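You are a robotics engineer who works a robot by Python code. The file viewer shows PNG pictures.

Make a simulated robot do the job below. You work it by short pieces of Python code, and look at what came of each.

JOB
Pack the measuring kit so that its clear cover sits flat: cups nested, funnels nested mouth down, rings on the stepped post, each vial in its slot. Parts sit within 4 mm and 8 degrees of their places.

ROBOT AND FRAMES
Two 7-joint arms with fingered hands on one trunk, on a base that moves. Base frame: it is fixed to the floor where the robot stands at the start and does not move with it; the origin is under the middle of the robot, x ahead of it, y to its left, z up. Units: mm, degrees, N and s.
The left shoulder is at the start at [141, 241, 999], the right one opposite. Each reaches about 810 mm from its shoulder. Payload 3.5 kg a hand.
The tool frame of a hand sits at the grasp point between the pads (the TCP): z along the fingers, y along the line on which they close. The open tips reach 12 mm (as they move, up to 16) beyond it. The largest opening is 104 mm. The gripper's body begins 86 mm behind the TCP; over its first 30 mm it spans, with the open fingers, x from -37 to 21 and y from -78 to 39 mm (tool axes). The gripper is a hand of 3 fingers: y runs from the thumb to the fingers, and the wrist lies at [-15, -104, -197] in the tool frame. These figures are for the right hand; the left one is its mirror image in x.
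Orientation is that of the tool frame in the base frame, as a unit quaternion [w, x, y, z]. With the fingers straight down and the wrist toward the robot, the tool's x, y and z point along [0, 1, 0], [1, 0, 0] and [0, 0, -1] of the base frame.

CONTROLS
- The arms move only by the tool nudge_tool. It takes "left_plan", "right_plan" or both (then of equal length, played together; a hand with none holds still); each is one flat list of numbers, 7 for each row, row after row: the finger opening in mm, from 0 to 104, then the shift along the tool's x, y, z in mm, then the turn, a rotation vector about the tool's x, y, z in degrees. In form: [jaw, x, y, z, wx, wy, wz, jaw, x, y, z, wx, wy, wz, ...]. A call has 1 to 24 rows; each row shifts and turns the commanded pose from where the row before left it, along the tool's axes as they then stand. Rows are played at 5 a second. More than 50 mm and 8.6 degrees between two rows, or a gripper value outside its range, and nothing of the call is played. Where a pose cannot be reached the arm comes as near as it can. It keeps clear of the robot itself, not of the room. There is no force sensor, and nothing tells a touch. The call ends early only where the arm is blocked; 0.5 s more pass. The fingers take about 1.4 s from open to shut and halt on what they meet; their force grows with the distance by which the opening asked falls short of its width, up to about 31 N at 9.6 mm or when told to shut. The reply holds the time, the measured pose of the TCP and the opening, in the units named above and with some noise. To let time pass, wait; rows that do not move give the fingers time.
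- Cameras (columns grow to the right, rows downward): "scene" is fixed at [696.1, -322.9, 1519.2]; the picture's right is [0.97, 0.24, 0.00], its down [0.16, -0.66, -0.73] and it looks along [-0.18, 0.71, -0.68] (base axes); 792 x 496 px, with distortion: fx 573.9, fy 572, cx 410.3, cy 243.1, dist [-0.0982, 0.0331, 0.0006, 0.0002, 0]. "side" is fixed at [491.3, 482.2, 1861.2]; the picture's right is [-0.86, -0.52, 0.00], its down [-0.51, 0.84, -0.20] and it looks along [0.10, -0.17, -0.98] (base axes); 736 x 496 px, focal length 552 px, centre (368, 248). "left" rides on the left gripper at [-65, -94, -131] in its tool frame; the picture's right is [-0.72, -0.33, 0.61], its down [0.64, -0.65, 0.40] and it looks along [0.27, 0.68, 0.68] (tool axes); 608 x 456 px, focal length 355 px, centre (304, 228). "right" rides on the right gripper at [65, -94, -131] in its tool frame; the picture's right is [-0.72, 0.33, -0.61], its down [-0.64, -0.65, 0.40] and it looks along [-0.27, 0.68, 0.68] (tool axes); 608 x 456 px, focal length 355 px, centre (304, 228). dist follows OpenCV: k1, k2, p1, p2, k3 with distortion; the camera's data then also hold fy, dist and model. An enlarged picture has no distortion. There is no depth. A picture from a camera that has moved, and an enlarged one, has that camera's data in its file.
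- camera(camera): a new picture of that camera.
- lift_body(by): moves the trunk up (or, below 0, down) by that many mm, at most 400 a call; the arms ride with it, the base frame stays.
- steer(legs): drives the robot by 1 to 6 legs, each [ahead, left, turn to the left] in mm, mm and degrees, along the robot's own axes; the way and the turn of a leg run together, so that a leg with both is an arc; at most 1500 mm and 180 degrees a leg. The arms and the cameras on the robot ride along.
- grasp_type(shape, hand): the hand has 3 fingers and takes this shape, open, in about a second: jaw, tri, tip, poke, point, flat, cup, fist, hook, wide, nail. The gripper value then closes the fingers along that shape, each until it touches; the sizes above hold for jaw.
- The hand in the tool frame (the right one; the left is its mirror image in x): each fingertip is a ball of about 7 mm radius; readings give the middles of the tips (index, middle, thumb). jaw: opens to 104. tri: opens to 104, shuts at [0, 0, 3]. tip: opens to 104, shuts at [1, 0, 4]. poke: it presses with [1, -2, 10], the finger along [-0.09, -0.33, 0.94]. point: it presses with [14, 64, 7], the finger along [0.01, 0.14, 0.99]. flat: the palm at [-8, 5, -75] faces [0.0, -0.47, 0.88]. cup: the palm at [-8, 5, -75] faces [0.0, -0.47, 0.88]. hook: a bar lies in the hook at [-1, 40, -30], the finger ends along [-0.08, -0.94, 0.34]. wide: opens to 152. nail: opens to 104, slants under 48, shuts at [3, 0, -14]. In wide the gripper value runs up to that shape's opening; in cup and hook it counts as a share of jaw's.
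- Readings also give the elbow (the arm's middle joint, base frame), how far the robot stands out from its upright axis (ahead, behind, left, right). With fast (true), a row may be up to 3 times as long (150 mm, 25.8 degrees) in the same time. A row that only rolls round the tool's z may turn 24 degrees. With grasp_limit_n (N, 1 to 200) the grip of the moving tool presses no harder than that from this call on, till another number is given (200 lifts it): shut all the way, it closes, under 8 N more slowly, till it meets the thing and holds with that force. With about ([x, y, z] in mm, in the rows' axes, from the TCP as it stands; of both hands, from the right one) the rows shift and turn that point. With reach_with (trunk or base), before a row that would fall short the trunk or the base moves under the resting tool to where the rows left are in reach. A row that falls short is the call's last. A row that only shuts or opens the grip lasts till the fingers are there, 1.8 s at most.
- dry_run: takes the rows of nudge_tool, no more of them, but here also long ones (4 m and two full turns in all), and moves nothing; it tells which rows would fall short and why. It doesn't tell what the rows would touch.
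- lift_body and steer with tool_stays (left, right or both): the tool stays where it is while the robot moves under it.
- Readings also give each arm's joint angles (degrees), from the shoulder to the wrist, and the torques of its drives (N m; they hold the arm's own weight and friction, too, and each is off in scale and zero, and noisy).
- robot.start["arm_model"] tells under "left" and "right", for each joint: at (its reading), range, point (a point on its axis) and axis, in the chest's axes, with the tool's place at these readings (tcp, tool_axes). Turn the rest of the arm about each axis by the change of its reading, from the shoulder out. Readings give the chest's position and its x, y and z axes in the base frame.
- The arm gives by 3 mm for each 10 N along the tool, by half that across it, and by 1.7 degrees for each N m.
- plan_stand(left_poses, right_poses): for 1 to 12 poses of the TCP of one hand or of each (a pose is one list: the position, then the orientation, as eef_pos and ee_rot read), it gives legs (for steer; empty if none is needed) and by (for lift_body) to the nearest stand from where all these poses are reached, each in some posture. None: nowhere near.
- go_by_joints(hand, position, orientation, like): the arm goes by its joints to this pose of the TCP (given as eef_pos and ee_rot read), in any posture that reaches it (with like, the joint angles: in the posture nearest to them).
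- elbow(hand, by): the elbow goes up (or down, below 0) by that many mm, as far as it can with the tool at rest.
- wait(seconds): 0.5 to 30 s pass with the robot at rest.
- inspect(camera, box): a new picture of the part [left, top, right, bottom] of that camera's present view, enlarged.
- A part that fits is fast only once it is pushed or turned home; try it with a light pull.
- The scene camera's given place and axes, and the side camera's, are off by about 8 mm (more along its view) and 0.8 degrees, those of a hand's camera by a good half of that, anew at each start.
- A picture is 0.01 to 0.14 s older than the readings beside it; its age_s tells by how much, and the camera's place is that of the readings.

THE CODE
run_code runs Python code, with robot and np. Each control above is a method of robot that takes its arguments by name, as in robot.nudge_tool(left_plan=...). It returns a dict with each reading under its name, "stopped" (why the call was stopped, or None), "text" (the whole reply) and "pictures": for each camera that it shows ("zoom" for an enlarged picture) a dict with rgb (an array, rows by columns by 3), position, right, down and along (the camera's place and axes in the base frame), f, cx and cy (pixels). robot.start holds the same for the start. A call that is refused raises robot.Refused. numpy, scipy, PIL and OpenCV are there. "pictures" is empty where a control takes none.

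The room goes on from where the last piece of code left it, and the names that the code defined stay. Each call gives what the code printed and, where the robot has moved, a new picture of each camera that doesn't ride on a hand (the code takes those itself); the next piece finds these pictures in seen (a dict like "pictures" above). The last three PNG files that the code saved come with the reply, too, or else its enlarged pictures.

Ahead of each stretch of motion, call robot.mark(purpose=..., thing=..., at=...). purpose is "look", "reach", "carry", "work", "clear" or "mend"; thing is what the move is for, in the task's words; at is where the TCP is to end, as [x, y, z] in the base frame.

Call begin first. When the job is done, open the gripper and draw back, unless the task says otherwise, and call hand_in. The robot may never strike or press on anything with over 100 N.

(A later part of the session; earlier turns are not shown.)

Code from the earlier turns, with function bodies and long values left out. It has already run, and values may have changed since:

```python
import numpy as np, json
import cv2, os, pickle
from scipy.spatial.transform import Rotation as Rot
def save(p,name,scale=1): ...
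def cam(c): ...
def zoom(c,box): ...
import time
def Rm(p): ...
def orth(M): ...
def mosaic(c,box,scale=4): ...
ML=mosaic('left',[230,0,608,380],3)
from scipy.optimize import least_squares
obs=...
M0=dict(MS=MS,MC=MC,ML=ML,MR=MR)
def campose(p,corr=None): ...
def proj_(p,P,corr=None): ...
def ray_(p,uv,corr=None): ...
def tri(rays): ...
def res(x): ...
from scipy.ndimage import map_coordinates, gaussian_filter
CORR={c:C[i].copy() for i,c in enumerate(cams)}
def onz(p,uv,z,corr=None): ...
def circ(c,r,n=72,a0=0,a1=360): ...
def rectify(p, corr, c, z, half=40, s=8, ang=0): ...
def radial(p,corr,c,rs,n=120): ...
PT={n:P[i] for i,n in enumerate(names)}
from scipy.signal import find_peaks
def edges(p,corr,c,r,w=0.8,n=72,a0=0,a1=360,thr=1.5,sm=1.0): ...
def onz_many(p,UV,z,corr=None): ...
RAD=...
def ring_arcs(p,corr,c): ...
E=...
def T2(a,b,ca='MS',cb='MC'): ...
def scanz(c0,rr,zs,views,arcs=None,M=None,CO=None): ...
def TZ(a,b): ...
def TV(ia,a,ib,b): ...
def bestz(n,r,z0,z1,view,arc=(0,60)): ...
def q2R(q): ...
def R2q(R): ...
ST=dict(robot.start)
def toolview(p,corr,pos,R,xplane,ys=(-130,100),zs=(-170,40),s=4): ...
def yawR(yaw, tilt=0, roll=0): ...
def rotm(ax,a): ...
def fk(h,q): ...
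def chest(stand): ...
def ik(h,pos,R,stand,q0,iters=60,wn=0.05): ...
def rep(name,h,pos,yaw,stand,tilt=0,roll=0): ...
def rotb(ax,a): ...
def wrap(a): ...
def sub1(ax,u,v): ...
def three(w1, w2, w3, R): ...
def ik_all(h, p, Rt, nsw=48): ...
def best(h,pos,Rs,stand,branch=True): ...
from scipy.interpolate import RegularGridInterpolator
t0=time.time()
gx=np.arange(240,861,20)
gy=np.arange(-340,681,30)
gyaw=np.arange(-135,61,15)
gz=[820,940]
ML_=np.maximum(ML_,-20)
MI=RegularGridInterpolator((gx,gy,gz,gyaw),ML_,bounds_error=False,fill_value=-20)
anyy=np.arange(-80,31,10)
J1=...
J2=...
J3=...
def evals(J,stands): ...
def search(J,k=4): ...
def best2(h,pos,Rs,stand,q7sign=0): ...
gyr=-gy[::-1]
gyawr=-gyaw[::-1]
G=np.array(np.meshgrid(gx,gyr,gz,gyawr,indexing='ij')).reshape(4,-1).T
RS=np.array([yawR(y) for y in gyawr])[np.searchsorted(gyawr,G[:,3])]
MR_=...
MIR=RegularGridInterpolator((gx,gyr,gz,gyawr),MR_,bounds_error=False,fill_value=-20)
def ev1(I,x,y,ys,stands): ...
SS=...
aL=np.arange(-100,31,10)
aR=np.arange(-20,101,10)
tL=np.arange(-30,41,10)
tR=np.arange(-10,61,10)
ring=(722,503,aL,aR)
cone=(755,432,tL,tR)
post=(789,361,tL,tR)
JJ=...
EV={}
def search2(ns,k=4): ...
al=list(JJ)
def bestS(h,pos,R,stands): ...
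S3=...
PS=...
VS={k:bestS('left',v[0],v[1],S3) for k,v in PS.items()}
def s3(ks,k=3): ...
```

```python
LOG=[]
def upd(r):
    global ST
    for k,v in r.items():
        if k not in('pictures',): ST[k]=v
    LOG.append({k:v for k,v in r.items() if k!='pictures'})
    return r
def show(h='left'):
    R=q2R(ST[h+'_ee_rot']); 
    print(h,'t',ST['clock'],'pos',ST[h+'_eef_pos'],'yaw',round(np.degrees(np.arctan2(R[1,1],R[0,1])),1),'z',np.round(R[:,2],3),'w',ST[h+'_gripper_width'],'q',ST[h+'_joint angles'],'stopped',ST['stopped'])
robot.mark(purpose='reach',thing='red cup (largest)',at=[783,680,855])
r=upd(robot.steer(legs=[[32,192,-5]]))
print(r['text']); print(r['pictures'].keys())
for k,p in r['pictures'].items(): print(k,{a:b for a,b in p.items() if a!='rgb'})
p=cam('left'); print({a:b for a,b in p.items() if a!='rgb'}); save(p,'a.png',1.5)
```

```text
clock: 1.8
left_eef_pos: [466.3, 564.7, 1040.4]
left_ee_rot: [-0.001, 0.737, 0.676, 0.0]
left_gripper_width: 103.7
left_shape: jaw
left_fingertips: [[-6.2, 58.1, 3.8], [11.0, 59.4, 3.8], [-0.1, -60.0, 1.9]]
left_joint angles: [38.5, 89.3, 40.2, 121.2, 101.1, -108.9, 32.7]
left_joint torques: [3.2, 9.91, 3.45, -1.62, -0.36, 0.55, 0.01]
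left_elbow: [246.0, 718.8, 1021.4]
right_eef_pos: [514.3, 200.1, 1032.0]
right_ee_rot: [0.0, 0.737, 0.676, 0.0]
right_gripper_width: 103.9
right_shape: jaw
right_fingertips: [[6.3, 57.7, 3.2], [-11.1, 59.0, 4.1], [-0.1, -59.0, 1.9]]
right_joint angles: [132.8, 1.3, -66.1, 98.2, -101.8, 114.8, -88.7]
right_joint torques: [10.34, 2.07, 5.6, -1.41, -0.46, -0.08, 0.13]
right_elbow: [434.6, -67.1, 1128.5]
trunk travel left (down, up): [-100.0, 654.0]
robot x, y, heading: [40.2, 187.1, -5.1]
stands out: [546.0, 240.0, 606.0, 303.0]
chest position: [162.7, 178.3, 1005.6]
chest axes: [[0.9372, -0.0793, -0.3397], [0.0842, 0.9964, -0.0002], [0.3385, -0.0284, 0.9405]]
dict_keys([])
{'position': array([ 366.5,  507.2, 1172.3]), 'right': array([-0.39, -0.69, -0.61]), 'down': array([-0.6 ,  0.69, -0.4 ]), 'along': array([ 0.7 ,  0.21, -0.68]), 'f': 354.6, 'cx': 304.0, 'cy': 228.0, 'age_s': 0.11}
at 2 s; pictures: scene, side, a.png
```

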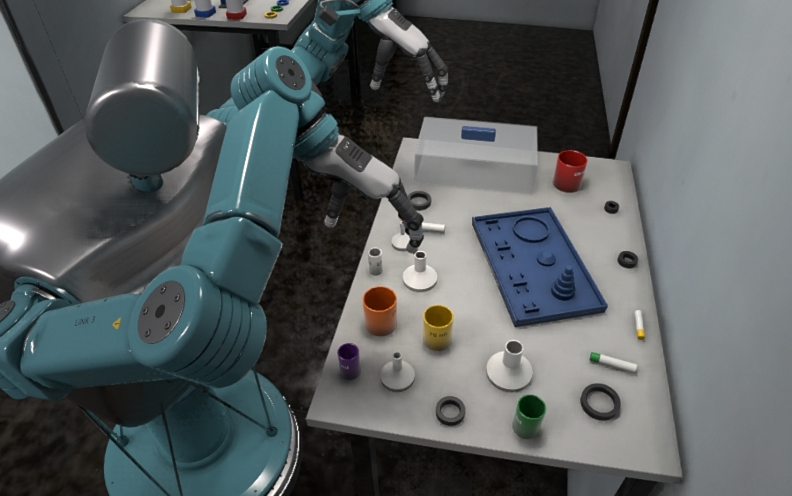

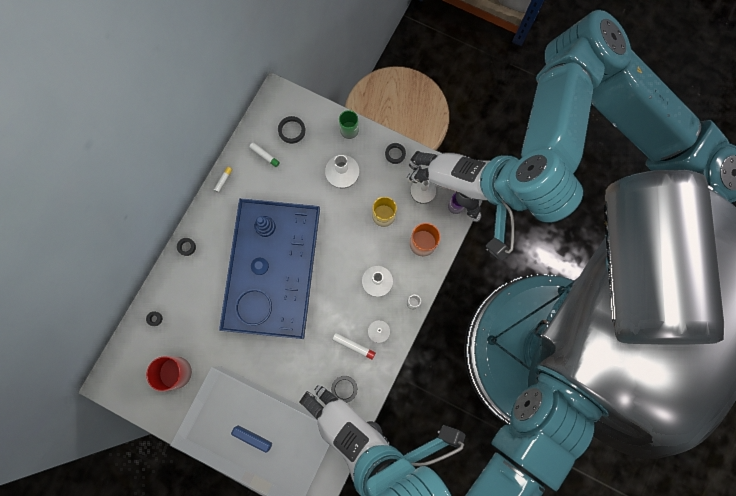

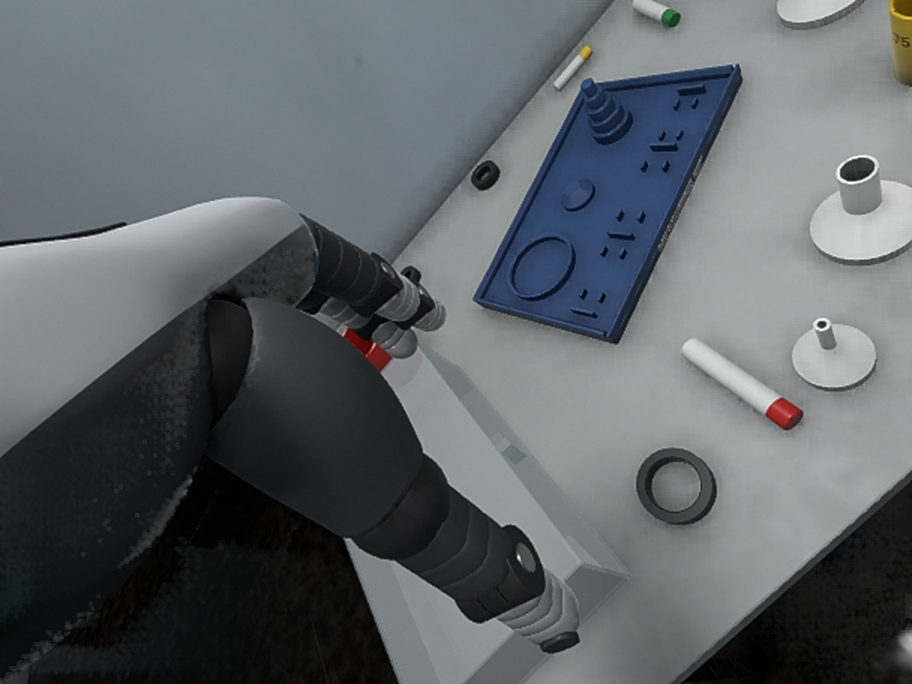

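```python
VIEWS=dict(M0)
KIND={'MS':'side','MC':'scene','ML':'left','MR':'right'}
for k in VIEWS: VIEWS[k]['name']=KIND[k]
CAL={'side':CORR['MS'].copy(),'scene':CORR['MC'].copy(),'left':CORR['ML'].copy(),'right':CORR['MR'].copy()}
V1=mosaic('left',[300,0,608,380],3); VIEWS['V1']=V1
V1r=mosaic('right',[0,0,330,456],3); VIEWS['V1r']=V1r
# tray circles
PT['ring']=np.array([722.24,502.8,820.0]); PT['cone']=np.array([755.5,431.7,827.4]); PT['post']=np.array([789.0,361.05,871.5])
for n in ['ring','cone','post']:
    for c in ['MS','MC']:
        rs=np.arange(0.5,40,0.1); im=radial(M0[c],CORR[c],PT[n],rs)
        g=np.linalg.norm(np.gradient(gaussian_filter(im,(1.5,0,0)),axis=0),axis=2); g=np.mean(np.minimum(g,3),1)
        pk,_=find_peaks(g,prominence=0.1); pk=sorted(pk,key=lambda i:-g[i])[:3]; print(n,c,rs[pk],g[pk])
def overlay(p,items,corr=None,col=(255,0,0),im=None):
    im=(p['rgb'] if im is None else im).copy(); corr=CAL[p['name']] if corr is None else corr
    for c,r in items:
        uv=proj_(p,circ(c,r,60),corr)-0.5
        for u in uv:
            if abs(u).max()<5000: cv2.circle(im,(int(u[0]*16),int(u[1]*16)),12,col,-1,cv2.LINE_AA,4)
    return im
RAD['ring']=[31.3,34.3]
save(overlay(V1,[(PT[n],RAD[n][1]) for n in RAD]),'a.png'); save(overlay(V1r,[(PT[n],RAD[n][1]) for n in RAD]),'b.png')
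def tcp_from_cam(p,h='left'):
    R,t=campose(p); return t,R
for p,s_ in [(ML,robot.start),(V1,ST)]:
    R=q2R(s_['left_ee_rot']); print(R.T@(p['position']-np.array(s_['left_eef_pos'])),np.round(Rm(p)@R,4).tolist())
```

```text
ring MS [30.5 34.3 31.8] [2.62 2.36 2.15]
ring MC [30.8 33.1 35. ] [2.49 1.98 1.17]
cone MS [ 7.4 18.  14.9] [3.   1.31 1.13]
cone MC [ 7.8 25.4 31. ] [1.33 0.76 0.64]
post MS [4.4 6.  8.9] [3.   2.48 1.14]
post MC [ 5.1 20.6 27.8] [2.28 0.97 0.84]
[ -65.13  -94.41 -132.5 ] [[-0.7198, -0.3262, 0.6128], [0.6403, -0.653, 0.4044], [0.2682, 0.6835, 0.6788]]
[ -65.71  -94.67 -131.85] [[-0.7208, -0.325, 0.6121], [0.6388, -0.6538, 0.4052], [0.2686, 0.6833, 0.6791]]
at 2 s; pictures: a.png, b.png
```

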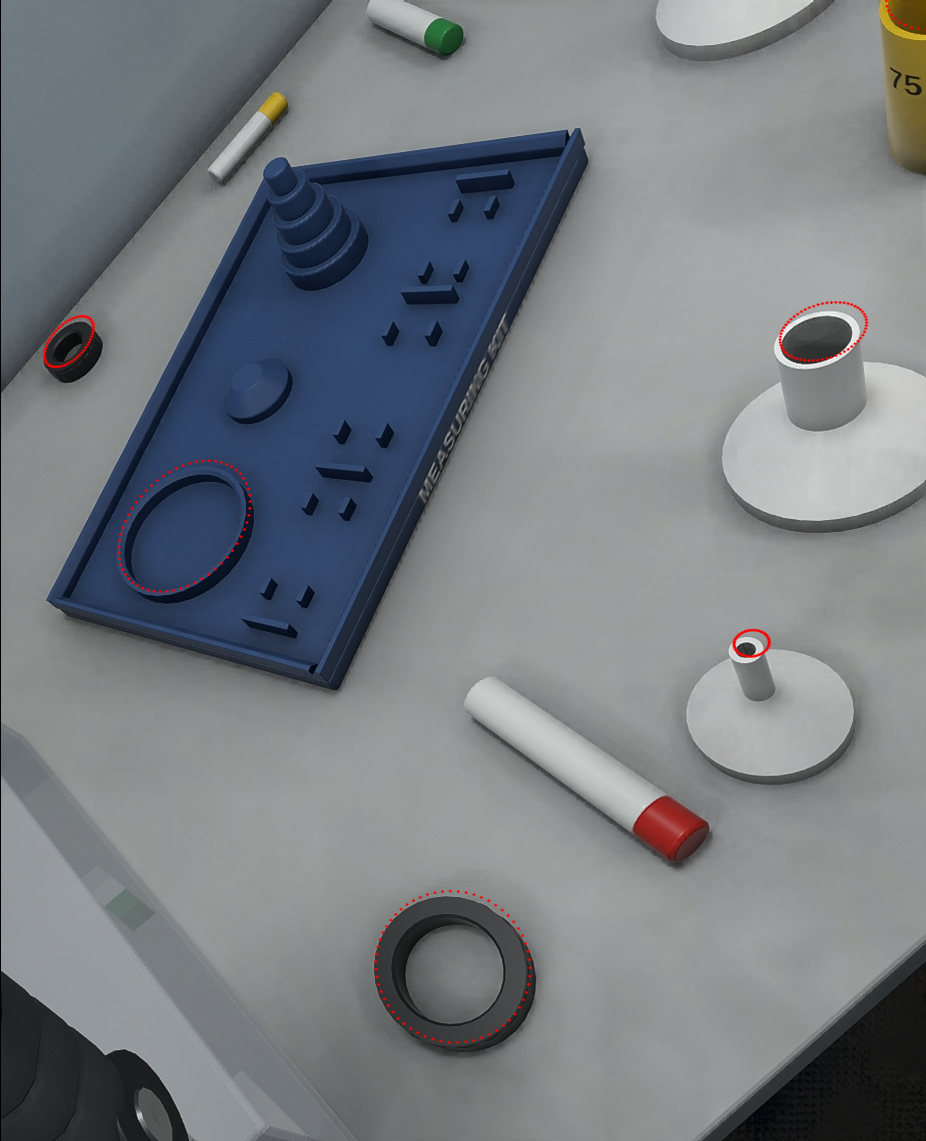

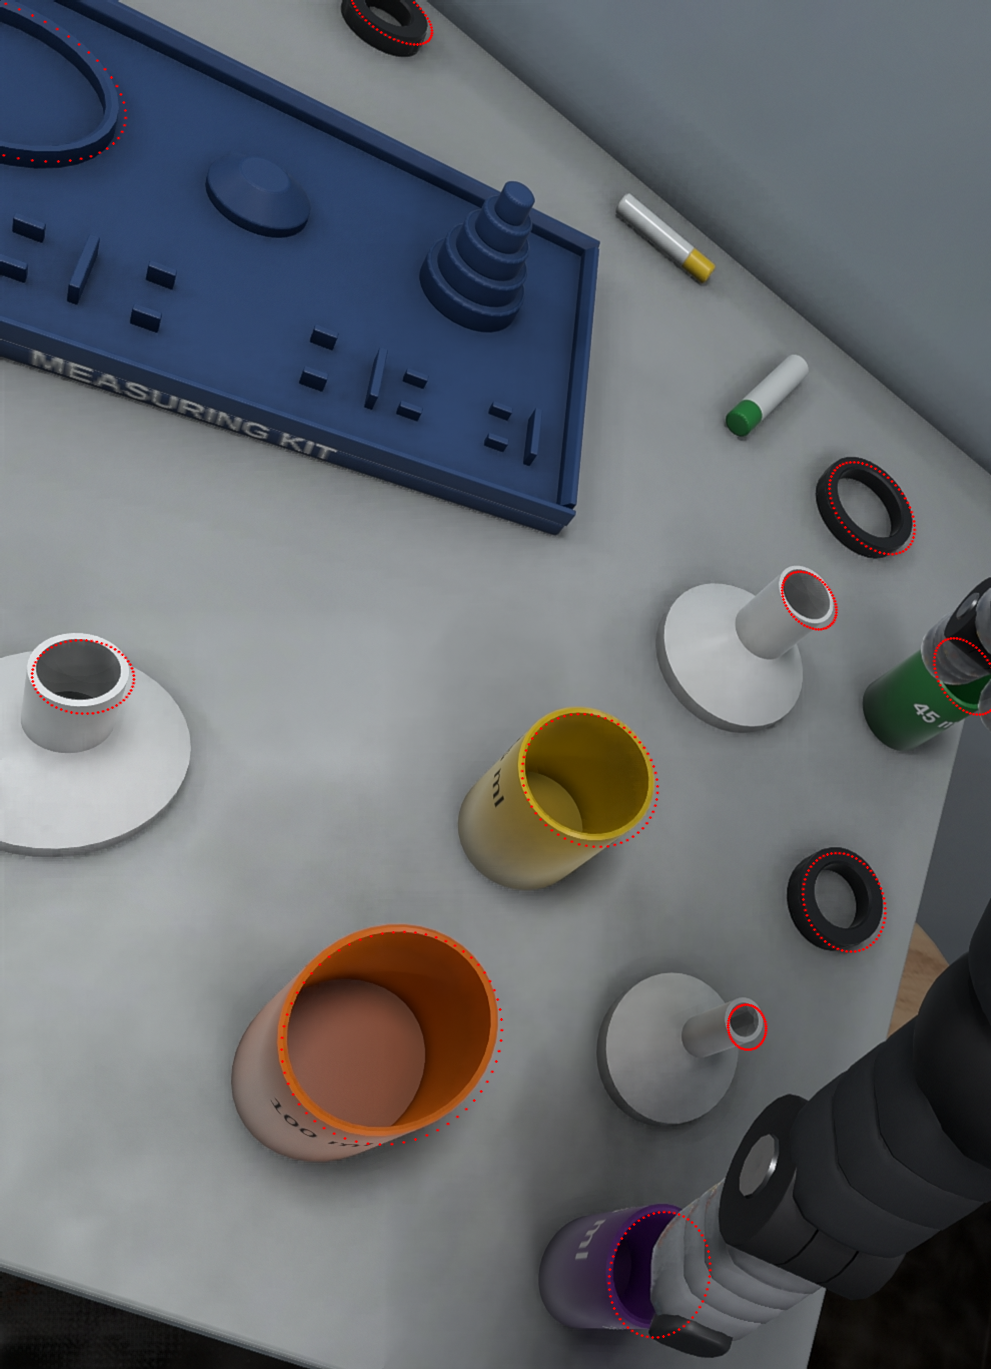

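```python
from scipy.sparse import lil_matrix
STANDOFF={0:np.zeros(3),1:np.zeros(3)}   # readings -> model: shift x,y (mm), turn (deg) about PIV
PIV=np.array([700.,420.,0.]); CUR=1
for k in ['MS','MC','ML','MR']: VIEWS[k]['stand']=0
for k in ['V1','V1r']: VIEWS[k]['stand']=1
def offRt(o):
    Rz=rotm([0,0,1],np.radians(o[2])); return Rz,PIV-Rz@PIV+np.array([o[0],o[1],0])
def pose_of(p,cal=None,so=None,nz=None):
    R,t=campose(p,CAL[p['name']] if cal is None else cal)
    if p['name'] in('left','right'):
        Rz,tz=offRt(STANDOFF[p.get('stand',CUR)] if so is None else so); R=R@Rz.T; t=Rz@t+tz
        nz=p.get('nz') if nz is None else nz
        if nz is not None: t=t+nz[:3]; R=Rot.from_rotvec(np.radians(nz[3:])).as_matrix()@R
    return R,t
def eff(p,**k):
    R,t=pose_of(p,**k); q=dict(p); q['position']=t; q['right'],q['down'],q['along']=R; return q
def proj(p,P): return proj_(eff(p),P)
def ray(p,uv): return ray_(eff(p),uv)
def plane(p,uv,z): return onz(eff(p),uv,z)
def find_circle(p,c0,radii,search=5,arcs=None,s=6,eps=30):
    e=eff(p); half=max(radii)+search+2; n=int(2*half*s)|1; g=(np.arange(n)-n//2)/s
    X,Y=np.meshgrid(g,g); uv=proj_(e,np.dstack([c0[0]+X,c0[1]+Y,np.full(X.shape,c0[2])]))-0.5
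    im=cv2.remap(p['rgb'].astype(np.float32),uv[...,0].astype(np.float32),uv[...,1].astype(np.float32),cv2.INTER_LINEAR,borderMode=cv2.BORDER_REPLICATE)
    im=gaussian_filter(im,(1,1,0)); gy_,gx_=np.gradient(im,axis=(0,1)); gx_*=s; gy_*=s
    A=(gx_*gx_).sum(2); B=(gx_*gy_).sum(2); D=(gy_*gy_).sum(2); nrm=A+D+eps**2
    m=int(2*(max(radii)+1)*s)|1; gg=(np.arange(m)-m//2)/s; x,y=np.meshgrid(gg,gg); rr=np.hypot(x,y)+1e-9; ang=np.degrees(np.arctan2(y,x))
    w=np.zeros((m,m))
    for k,r in enumerate(radii):
        wk=np.exp(-0.5*((rr-r)/0.2)**2)
        if arcs and arcs[k] is not None: wk=wk*(np.abs(wrap(ang-arcs[k][0]))<arcs[k][1])
        w+=wk
    w/=w.sum(); f=lambda a,b: cv2.matchTemplate(a.astype(np.float32),b.astype(np.float32),cv2.TM_CCORR)
    S=f((A-D)/nrm,w*(x*x-y*y)/rr**2)+f(2*B/nrm,w*2*x*y/rr**2)
    i,j=np.unravel_index(S.argmax(),S.shape)
    return np.array([c0[0]+(j-S.shape[1]//2)/s,c0[1]+(i-S.shape[0]//2)/s,c0[2]]),float(S.max())
def isring(n): return n[0]=='r' and n[1].isdigit()
def get_edges(p,n,c0=None,search=5,w=0.6):
    c0=PT[n] if c0 is None else c0; e=eff(p); az=ring_arcs(e,None,c0)
    arcs=[(az,75),(az+180,75)] if (isring(n) or n=='ring') else None
    c,sc=find_circle(p,c0,RAD[n],search,arcs); out=[]
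    for k,r in enumerate(RAD[n]):
        if arcs: ed=edges(e,None,c,r,w=w,n=30,a0=arcs[k][0]-75,a1=arcs[k][0]+75)
        else: ed=edges(e,None,c,r,w=w,n=48)
        out.append(ed)
    return c,sc,out
OBS=[(c,n,k,e) for n,c,k,e in E]
def addview(key,ns,search=5,minsc=0.25):
    global OBS
    p=VIEWS[key]; OBS=[o for o in OBS if not(o[0]==key and o[1] in ns)]
    for n in ns:
        c,sc,out=get_edges(p,n,search=search); print(key,n,np.round(c-PT[n],1)[:2],round(sc,2),[len(o) for o in out])
        if sc>minsc:
            for k,ed in enumerate(out):
                if len(ed)>5: OBS.append((key,n,k,ed))
RAD['ring']=[30.9,34.2]
addview('MS',['ring']); addview('MC',['ring'])
addview('V1',['ring','f3','f1','r4','r2']); addview('V1r',['f3','orange','yellow','f2','f4','r3','r5'])
TC=['tNR','tFR','tFL']
SIG={'side':[5,5,8,.5,.5,.5],'scene':[5,5,8,.5,.5,.5],'left':[3,3,4,.3,.3,.3],'right':[3,3,4,.3,.3,.3]}
NZS=np.array([.3,.3,.3,.03,.03,.03]); EXTRA=[]
def bundle(verbose=True):
    cs=list(CAL); ns=sorted({o[1] for o in OBS}); sts=sorted(STANDOFF); hv=sorted({o[0] for o in OBS if VIEWS[o[0]]['name'] in('left','right')}); vs=sorted({o[0] for o in OBS})
    blocks=[('cal',c,CAL[c]) for c in cs]+[('obj',n,np.r_[PT[n],RAD[n]]) for n in ns]+[('so',k,STANDOFF[k]) for k in sts]+[('nz',v,VIEWS[v].get('nz',np.zeros(6))) for v in hv]+[('tc',n,PT[n]) for n in TC]
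    idx={}; i=0
    for a,b,v in blocks: idx[a,b]=slice(i,i+len(v)); i+=len(v)
    x0=np.concatenate([v for a,b,v in blocks]).astype(float)
    def poses(x):
        return {v:pose_of(VIEWS[v],x[idx['cal',VIEWS[v]['name']]],x[idx['so',VIEWS[v].get('stand',0)]],x[idx['nz',v]] if v in hv else None) for v in vs}
    D=[np.c_[(e[:,0]-VIEWS[v]['cx'])/VIEWS[v]['f'],(e[:,1]-VIEWS[v]['cy'])/VIEWS[v]['f'],np.ones(len(e))] for v,n,k,e in OBS]
    def res(x):
        Ps=poses(x); r=[]
        for (v,n,k,e),d0 in zip(OBS,D):
            q=x[idx['obj',n]]; R,t=Ps[v]; d=d0@R; X=t+d*((q[2]-t[2])/d[:,2])[:,None]
            d=(np.hypot(X[:,0]-q[0],X[:,1]-q[1])-q[3+k])/0.15
            r.append(np.sign(d)*np.sqrt(np.log1p(d*d))*0.4)
        for c in cs: r.append(x[idx['cal',c]]/SIG[c])
        for k in sts: r.append(x[idx['so',k]]/([1,1,.05] if k==0 else [6,6,.5]))
        for v in hv: r.append(x[idx['nz',v]]/NZS)
        z=np.array([x[idx['obj',n]][2] for n in ['r1','r2','r3','r4','r5']]); r.append((z-z.mean())/0.1)
        z=np.array([x[idx['obj',n]][2] for n in ['white','purple','green','yellow','orange','red']]); r.append(np.diff(z,2)/0.1)
        T=np.array([x[idx['tc',n]] for n in TC])
        for j,n in enumerate(TC):
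            for c,uv in obs[n].items():
                R,t=Ps[c]; q=R@(T[j]-t); p=VIEWS[c]; r.append((np.array([p['cx'],p['cy']])+p['f']*q[:2]/q[2]-uv)/2)
        r.append((T[:,2]-T[:,2].mean())/0.5)
        for fn in EXTRA: r.append(fn(x,idx,Ps))
        return np.concatenate(r)
    s=least_squares(res,x0,x_scale='jac',max_nfev=40)
    x=s.x; sd=np.sqrt(np.diag(np.linalg.inv(s.jac.T@s.jac)))
    for c in cs: CAL[c]=x[idx['cal',c]]
    for n in ns: PT[n]=x[idx['obj',n]][:3]; RAD[n]=list(x[idx['obj',n]][3:])
    for k in sts: STANDOFF[k]=x[idx['so',k]]
    for v in hv: VIEWS[v]['nz']=x[idx['nz',v]]
    for n in TC: PT[n]=x[idx['tc',n]]
    if verbose:
        print('cost',round(s.cost,1),len(s.fun))
        for c in cs: print(c,CAL[c],'+-',sd[idx['cal',c]])
        for k in sts: print('stand',k,STANDOFF[k],'+-',sd[idx['so',k]])
        for v in hv: print(v,VIEWS[v]['nz'])
        for n in ['red','ring','r4','r5','white']: print(n,PT[n],np.array(RAD[n]),sd[idx['obj',n]][:3])
t0=time.time(); bundle(); print(time.time()-t0)
```

```text
MS ring [-4.2  1. ] 0.59 [30, 27]
MC ring [ 0.8 -2. ] 0.38 [29, 17]
V1 ring [-4.   1.8] 0.3 [26, 10]
V1 f3 [-0.7  3. ] 0.92 [48, 48]
V1 f1 [-0.3  2.3] 0.9 [48, 48]
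V1 r4 [-0.8  1.5] 0.83 [30, 30]
V1 r2 [-3.   2.5] 0.72 [29, 30]
V1r f3 [0.8 2. ] 0.92 [48, 48]
V1r orange [1.2 2. ] 0.88 [48, 48]
V1r yellow [1.2 2.2] 0.89 [48, 48]
V1r f2 [1.5 2. ] 0.85 [48, 48]
V1r f4 [1.5 2.3] 0.93 [48, 48]
V1r r3 [1.7 2.2] 0.87 [30, 30]
V1r r5 [2.  2.5] 0.84 [30, 30]
cost 119.6 4849
side [ 5.16 -2.24  5.37  0.15 -0.12 -0.14] +- [2.63 2.22 4.87 0.04 0.05 0.17]
scene [ 0.6  -4.95 -2.71  0.41  0.07  0.08] +- [2.84 2.49 4.77 0.02 0.13 0.12]
left [ 1.34  1.37 -0.25 -0.24 -0.26 -0.28] +- [1.95 2.21 2.32 0.11 0.08 0.12]
right [ 0.35 -2.47  2.22 -0.28 -0.06  0.26] +- [1.99 1.99 2.31 0.11 0.08 0.12]
stand 0 [ 0.15  0.16 -0.  ] +- [0.97 0.96 0.05]
stand 1 [-0.48 -2.43 -0.11] +- [1.15 1.45 0.06]
ML [ 0.01 -0.01 -0.66  0.02 -0.02 -0.02]
MR [ 0.    0.03  0.06 -0.02 -0.02  0.01]
V1 [-0.02  0.01  0.65 -0.02  0.02  0.02]
V1r [ 0.02 -0.02 -0.05  0.02  0.02 -0.01]
red [781.95 679.12 868.67] [27.47 29.5 ] [3.64 3.82 3.23]
ring [721.52 502.63 821.37] [33.91 30.14] [3.17 2.91 3.48]
r4 [497.59 543.17 814.62] [17.15 24.1 ] [2.48 2.99 3.51]
r5 [854.2  163.43 814.64] [20.74 27.46] [3.68 2.44 3.51]
white [468.57 341.05 849.06] [ 9.77 11.82] [2.23 2.21 3.33]
43.801239013671875
at 2 s; pictures: none, as the robot has not moved
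```

```python
# the tray ring's edges had been swapped: fit it again with both whole circles
OBS=[o for o in OBS if o[1]!='ring']; PT['ring']=np.array([721.6,502.2,820.3]); RAD['ring']=[30.9,34.0]
def get_edges(p,n,c0=None,search=5,w=0.6):
    c0=PT[n] if c0 is None else c0; e=eff(p); az=ring_arcs(e,None,c0)
    arcs=[(az,75),(az+180,75)] if isring(n) else None
    c,sc=find_circle(p,c0,RAD[n],search,arcs,eps=12 if n=='ring' else 30); out=[]
    for k,r in enumerate(RAD[n]):
        if arcs: ed=edges(e,None,c,r,w=w,n=30,a0=arcs[k][0]-75,a1=arcs[k][0]+75)
        else: ed=edges(e,None,c,r,w=w,n=48,thr=0.8 if n=='ring' else 1.5)
        out.append(ed)
    return c,sc,out
for v in ['MS','MC','V1']: addview(v,['ring'],search=1.5,minsc=0.15)
NZS=np.array([.6,.6,.6,.05,.05,.05]); bundle()
def meas(h='left'):
    Rz,tz=offRt(STANDOFF[CUR]); return Rz@np.array(ST[h+'_eef_pos'])+tz,Rz@q2R(ST[h+'_ee_rot'])
def toreading(p):
    Rz,tz=offRt(STANDOFF[CUR]); return Rz.T@(np.array(p,float)-tz)
def ytr(R):
    R0=yawR(0); a=Rot.from_matrix(R@R0.T).as_euler('ZYX',degrees=True)  # yaw, pitch about base y, roll about base x
    return np.array([a[0],-a[1],a[2]])
print(ytr(yawR(-100,12,5)))
CMD={}; JAW={'left':104.,'right':104.}
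def resync(h):
    p,R=meas(h); CMD[h]=np.r_[p,ytr(R)]
def W(p,yaw=None,tilt=None,roll=None,jaw=None,v=45,r=30): return dict(p=p,yaw=yaw,tilt=tilt,roll=roll,jaw=jaw,v=v,r=r)
def plan(h,wps,acc=14,v0=6,v1=5,n=None,wmax=8.2,start=None,jaw0=None):
    S=[np.array(CMD[h] if start is None else start,float)]; V=[]; Jw=[]; j=JAW[h] if jaw0 is None else jaw0
    for w in wps:
        s=S[-1].copy(); s[:3]=w['p']
        for i,k in enumerate(['yaw','tilt','roll']):
            if w[k] is not None: s[3+i]=w[k]
        j=j if w['jaw'] is None else w['jaw']; S.append(s); V.append(w['v']); Jw.append(j)
    L=[max(np.linalg.norm(b[:3]-a[:3]),1e-3) for a,b in zip(S,S[1:])]; pts=[S[0]]; vv=[]; jj=[]; cur=S[0]
    def add(P_,v,j):
        for x in P_: pts.append(x); vv.append(v); jj.append(j)
    for i in range(len(wps)):
        u=np.linspace(0,1,41)[1:,None]
        if i<len(wps)-1:
            r=wps[i]['r']; ra=min(r,L[i]*(0.5 if i>0 else 0.95)); rb=min(r,L[i+1]*(0.5 if i<len(wps)-2 else 0.95))
            a=S[i+1]+(S[i]-S[i+1])*ra/L[i]; b=S[i+1]+(S[i+2]-S[i+1])*rb/L[i+1]
            add(cur+(a-cur)*u,V[i],Jw[i]); Bz=(1-u)**2*a+2*u*(1-u)*S[i+1]+u*u*b
            add(Bz[:20],(V[i]*3+V[i+1])/4,Jw[i]); add(Bz[20:],(V[i]+V[i+1]*3)/4,Jw[i+1]); cur=b
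        else: add(cur+(S[i+1]-cur)*u,V[i],Jw[i])
    pts=np.array(pts); d=np.diff(pts,axis=0); dp=np.linalg.norm(d[:,:3],axis=1); da=np.linalg.norm(d[:,3:],axis=1)
    ds=np.maximum(np.maximum(dp,da*2.0),1e-9); vm=np.minimum(np.array(vv)*ds/np.maximum(dp,1e-9),wmax*ds/np.maximum(da,1e-9)); vm=np.minimum(vm,50)
    vm[0]=min(vm[0],v0); vm[-1]=min(vm[-1],v1)
    for i in range(1,len(vm)): vm[i]=min(vm[i],np.sqrt(vm[i-1]**2+2*acc*ds[i]))
    for i in range(len(vm)-2,-1,-1): vm[i]=min(vm[i],np.sqrt(vm[i+1]**2+2*acc*ds[i]))
    T=np.r_[0,np.cumsum(ds/vm)]; N=n or max(1,int(np.ceil(T[-1]-0.02))); tt=np.linspace(0,T[-1],N+1)
    X=np.stack([np.interp(tt,T,pts[:,k]) for k in range(6)],1); J=[jj[min(len(jj)-1,np.searchsorted(T,t-1e-6)-1)] for t in tt[1:]]
    return X,J
def rows(X,J):
    out=[]
    for a,b,j in zip(X,X[1:],J):
        Ra=yawR(*a[3:]); Rb=yawR(*b[3:]); out+=[float(j)]+list(Ra.T@(b[:3]-a[:3]))+list(Rot.from_matrix(Ra.T@Rb).as_rotvec(degrees=True))
    return [round(float(x),4) for x in out]
for h in('left','right'): resync(h); print(CMD[h])
CMD['left'][4:]=0; CMD['right'][4:]=0; CMD['left'][3]=CMD['right'][3]=-5.05
GO=np.array([2.0,0,0])
def gp(c,z,yaw,off=None):
    p=np.array([c[0],c[1],z],float)-yawR(yaw)@(GO if off is None else np.array(off,float)); return p
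PL=plan('left',[W(gp(PT['red'],985,28),28,jaw=78,r=60),W(gp(PT['red'],905,28),v=25)])
PR=plan('right',[W([420,-230,1020],-5)],n=len(PL[1]))
print(len(PL[1])); print(np.round(PL[0],1)); print(np.round(PR[0][:,:3]))
r=robot.dry_run(left_plan=rows(*PL),right_plan=rows(*PR)); print(r['text'])
```

```text
MS ring [0.2 0.5] 0.71 [48, 48]
MC ring [0.  1.2] 0.57 [37, 47]
V1 ring [0.8 0.3] 0.47 [27, 48]
cost 100.6 4965
side [ 5.21 -2.48  5.33  0.16 -0.11 -0.14] +- [2.64 2.24 4.88 0.04 0.05 0.17]
scene [ 0.63 -4.87 -2.7   0.41  0.07  0.09] +- [2.85 2.5  4.78 0.02 0.13 0.12]
left [ 1.2   1.33 -0.26 -0.23 -0.26 -0.28] +- [1.97 2.22 2.34 0.11 0.08 0.12]
right [ 0.28 -2.41  2.3  -0.29 -0.06  0.25] +- [2.   2.01 2.33 0.11 0.08 0.12]
stand 0 [ 0.14  0.17 -0.  ] +- [0.97 0.96 0.05]
stand 1 [-0.48 -2.39 -0.11] +- [1.25 1.55 0.07]
ML [ 0.03 -0.02 -0.88  0.   -0.02 -0.02]
MR [ 0.02  0.08 -0.   -0.03 -0.03  0.02]
V1 [-0.08  0.03  0.83 -0.01  0.01  0.01]
V1r [ 0.07 -0.05  0.01  0.02  0.02 -0.01]
red [782.02 679.24 868.6 ] [27.48 29.5 ] [3.65 3.84 3.24]
ring [721.65 502.76 821.24] [30.69 33.93] [3.17 2.92 3.48]
r4 [497.62 543.33 814.54] [17.2  24.06] [2.49 3.   3.52]
r5 [854.28 163.5  814.56] [20.75 27.45] [3.68 2.45 3.52]
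white [468.61 341.1  848.98] [ 9.77 11.82] [2.24 2.22 3.34]
[-100.   12.    5.]
[ 466.1   562.75 1040.4    -5.05   -0.08    0.08]
[ 513.41  198.06 1032.     -5.05   -0.      0.  ]
13
[[ 466.1  562.8 1040.4   -5.     0.     0. ]
 [ 471.5  564.7 1039.5   -4.5    0.     0. ]
 [ 485.1  569.6 1037.1   -3.1    0.     0. ]
 [ 511.6  579.2 1032.4   -0.3    0.     0. ]
 [ 549.7  593.  1025.8    3.7    0.     0. ]
 [ 590.3  607.7 1018.7    7.9    0.     0. ]
 [ 630.9  622.4 1011.6   12.1    0.     0. ]
 [ 671.5  637.1 1004.5   16.4    0.     0. ]
 [ 712.1  651.8  997.4   20.6    0.     0. ]
 [ 748.8  665.1  988.1   24.4    0.     0. ]
 [ 772.8  673.8  967.1   26.9    0.     0. ]
 [ 782.   677.1  939.9   27.9    0.     0. ]
 [ 783.   677.5  915.8   28.     0.     0. ]
 [ 783.   677.5  905.    28.     0.     0. ]]
[[ 513.  198. 1032.]
 [ 512.  191. 1032.]
 [ 509.  179. 1031.]
 [ 502.  148. 1031.]
 [ 492.  101. 1029.]
 [ 481.   51. 1028.]
 [ 470.    1. 1026.]
 [ 459.  -49. 1025.]
 [ 448.  -99. 1024.]
 [ 438. -149. 1022.]
 [ 428. -192. 1021.]
 [ 423. -218. 1020.]
 [ 421. -224. 1020.]
 [ 420. -230. 1020.]]
every row is in reach
left fingertips at the last pose, as now bent (base frame): [[837.0, 703.0, 902.0], [829.0, 718.0, 901.0], [731.0, 653.0, 903.0]]
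right fingertips at the last pose, as now bent (base frame): [[480.0, -228.0, 1017.0], [479.0, -245.0, 1016.0], [363.0, -224.0, 1018.0]]
at 2 s; pictures: scene, side
```

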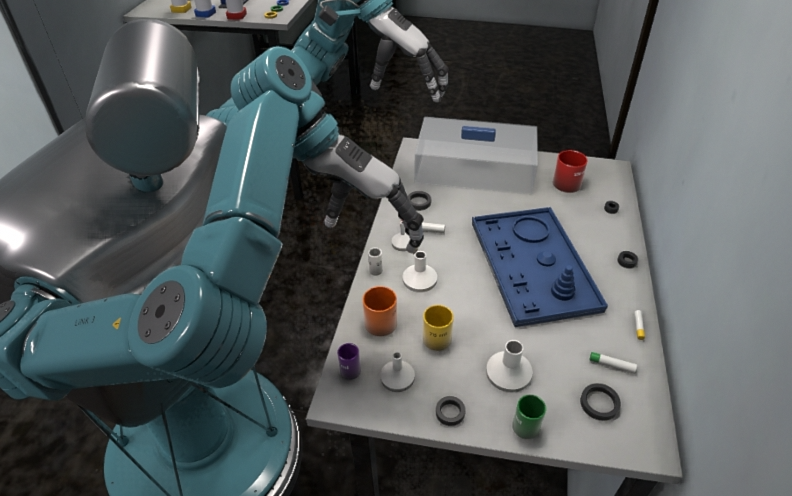

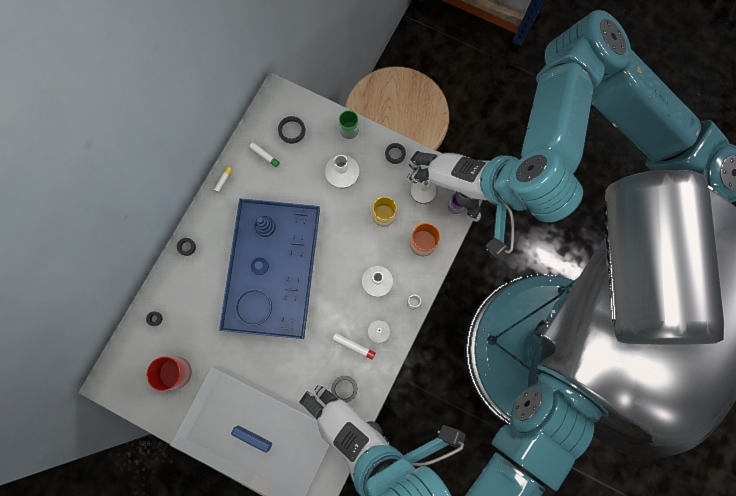

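```python
def run(PL=None,PR=None,limit=None,dry=True,**kw):
    a={}
    if PL is not None: a['left_plan']=rows(*PL)
    if PR is not None: a['right_plan']=rows(*PR)
    if dry:
        t=robot.dry_run(**a)['text']
        if 'every row is in reach' not in t: print('DRY:',t); raise RuntimeError('not in reach')
    if limit: a['grasp_limit_n']=limit
    r=upd(robot.nudge_tool(**a,**kw))
    for h,P_ in(('left',PL),('right',PR)):
        if P_ is None: continue
        CMD[h]=P_[0][-1].copy(); JAW[h]=P_[1][-1]; p,R=meas(h); d=np.r_[p,ytr(R)]-CMD[h]; d[3]=wrap(d[3])
        LOG[-1]['cmd_'+h]=CMD[h].copy(); LOG[-1]['stand']=CUR
        print(h,'t',ST['clock'],'cmd',CMD[h],'meas-cmd',d,'w',ST[h+'_gripper_width'],'\n   q',ST[h+'_joint angles'],'elbow',ST[h+'_elbow'],'chest z',ST['chest position'][2])
    if r['stopped']: print('STOPPED',r['stopped'],r['text']); raise RuntimeError('stopped')
    return r
PL=plan('left',[W(gp(PT['red'],985,28),28,jaw=80,r=60),W(gp(PT['red'],905,28),v=25)],n=14)
PR=plan('right',[W([420,-230,1020],-5)],n=14)
robot.mark(purpose='reach',thing='red cup (largest)',at=[783,680,855])
r=run(PL,PR); print(r['text']); print(r['pictures'].keys())
p=cam('left'); p['name']='left'; p['stand']=CUR
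save(overlay(eff(p),[(PT[n],RAD[n][1]) for n in RAD],corr=np.zeros(6)),'a.png',1.5)
```

```text
left t 5.0 cmd [782.95 677.47 905.    28.     0.     0.  ] meas-cmd [-0.44 -0.52 -0.7   0.3  -0.06  0.1 ] w 78.6 
   q [-33.5, 132.7, 34.7, 54.2, 105.1, -52.5, 34.1] elbow [406.4, 611.0, 1112.9] chest z 1006.8
right t 5.0 cmd [ 420. -230. 1020.   -5.    0.    0.] meas-cmd [-0.21 -0.66  0.4  -0.05 -0.    0.  ] w 103.9 
   q [134.2, 88.9, -62.2, 125.1, -81.2, 102.6, -142.9] elbow [159.6, -361.0, 1025.4] chest z 1006.8
clock: 5.0
left_eef_pos: [782.5, 679.5, 904.3]
left_ee_rot: [-0.001, 0.512, 0.859, 0.0]
left_gripper_width: 78.6
left_shape: jaw
left_fingertips: [[-6.1, 47.1, 4.3], [10.6, 47.0, 3.5], [0.8, -48.2, 4.1]]
left_joint angles: [-33.5, 132.7, 34.7, 54.2, 105.1, -52.5, 34.1]
left_joint torques: [11.42, 5.8, 4.17, -3.39, -0.21, 0.55, -0.01]
left_elbow: [406.4, 611.0, 1112.9]
right_eef_pos: [421.5, -228.8, 1020.4]
right_ee_rot: [0.0, 0.737, 0.676, 0.0]
right_gripper_width: 103.9
right_shape: jaw
right_fingertips: [[6.3, 57.7, 3.2], [-11.1, 59.0, 4.1], [-0.1, -59.0, 1.9]]
right_joint angles: [134.2, 88.9, -62.2, 125.1, -81.2, 102.6, -142.9]
right_joint torques: [3.79, -4.75, 4.05, -1.68, -0.29, -0.55, 0.17]
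right_elbow: [159.6, -361.0, 1025.4]
left joints allow a turn about the tool's z of: [40.0, -40.0]
right joints allow a turn about the tool's z of: [20.0, -20.0]
trunk travel left (down, up): [-100.0, 654.0]
robot x, y, heading: [38.3, 188.5, -4.9]
stands out: [757.0, 240.0, 608.0, 606.0]
chest position: [161.7, 178.9, 1006.8]
chest axes: [[0.938, -0.0794, -0.3375], [0.0844, 0.9964, 0.0], [0.3363, -0.0285, 0.9413]]
dict_keys([])
at 5 s; pictures: scene, side, a.png
```

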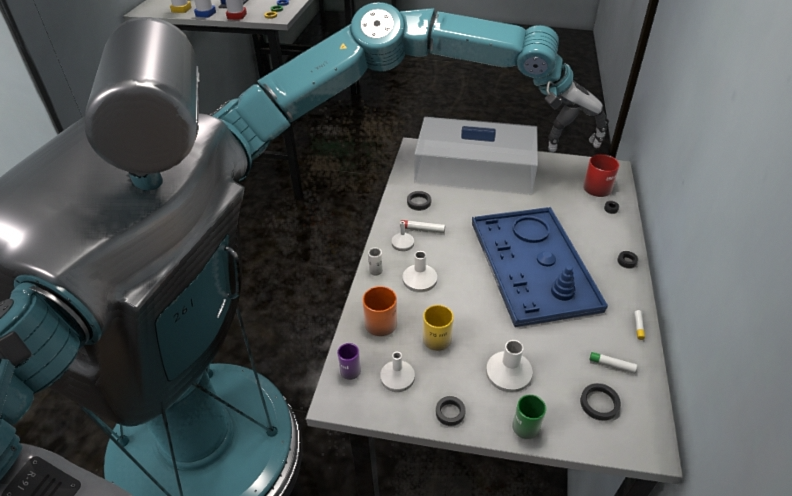

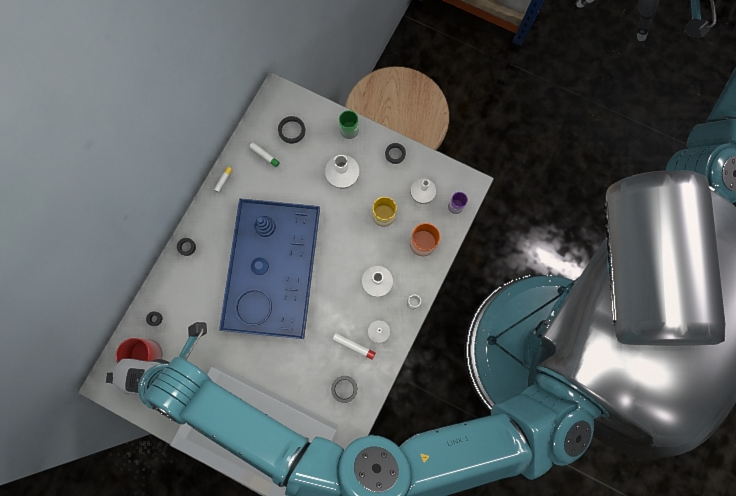

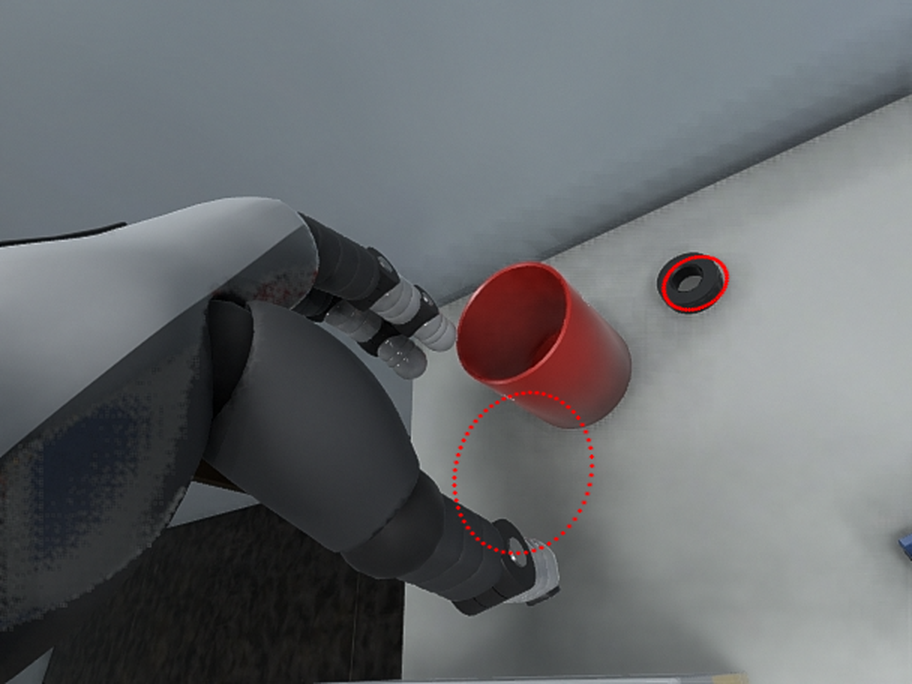

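```python
def Z(c,box):
    p=zoom(c,box); p['name']=c; p['stand']=CUR; return p
def C_(c):
    p=cam(c); p['name']=c; p['stand']=CUR; return p
def Mo(c,box,s=4):
    p=mosaic(c,box,s); p['stand']=CUR; return p
MS1=Mo('side',[70,60,510,496],3); MC1=Mo('scene',[295,60,700,490],3)
for n in RAD:
    o=[]
    for p in (MS1,MC1):
        c,sc,_=get_edges(p,n,search=4); o.append((np.round(c-PT[n],1)[:2].tolist(),round(sc,2)))
    print(n,o)
def bright(im,g=0.7): return np.clip(255*(im/255.)**g,0,255).astype(np.uint8)
zc=Z('scene',[530,90,662,215]); save(bright(zc['rgb']),'a.png',1.5)
def wires(p,segs,im=None,col=(0,255,0)):
    im=(p['rgb'] if im is None else im).copy()
    for a,b in segs:
        u=(proj(p,np.array([a,b],float))-0.5)*16; cv2.line(im,tuple(int(v) for v in u[0]),tuple(int(v) for v in u[1]),col,1,cv2.LINE_AA,4)
    return im
def ov(p,items,im=None,col=(255,0,0)): return overlay(eff(p),items,corr=np.zeros(6),col=col,im=im)
save(ov(MC1,[(PT[n],RAD[n][1]) for n in RAD],wires(MC1,[((714.7,626.4,877),(474.3,603,877)),((714.7,626.4,877),(702,768.4,877)),((714.7,625.4,805),(474,604,805))])),'b.png')
```

```text
f4 [([0.0, 0.0], 0.92), ([0.0, 0.0], 0.96)]
f3 [([0.0, 0.0], 0.93), ([0.0, 0.0], 0.94)]
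f2 [([0.0, 0.0], 0.86), ([0.0, 0.0], 0.96)]
f1 [([0.0, 0.0], 0.92), ([0.0, -0.2], 0.95)]
white [([0.0, 0.0], 0.85), ([0.0, 0.0], 0.91)]
purple [([0.0, 0.2], 0.72), ([0.0, 0.0], 0.87)]
green [([0.0, 0.2], 0.69), ([0.0, 0.0], 0.86)]
yellow [([0.0, 0.0], 0.8), ([0.0, 0.0], 0.89)]
orange [([0.0, 0.0], 0.74), ([0.0, 0.0], 0.9)]
red [([-5.0, -4.8], 0.03), ([5.0, -5.0], 0.05)]
r1 [([0.0, 0.0], 0.85), ([0.0, 0.0], 0.8)]
r2 [([0.2, 0.0], 0.77), ([0.2, -0.2], 0.75)]
r3 [([0.0, 0.0], 0.86), ([0.0, 0.0], 0.89)]
r4 [([0.0, 0.2], 0.7), ([0.0, -0.2], 0.8)]
r5 [([0.0, 0.0], 0.88), ([0.0, 0.0], 0.89)]
ring [([-0.2, 0.0], 0.79), ([-0.2, -1.7], 0.58)]
at 5 s; pictures: a.png, b.png
```

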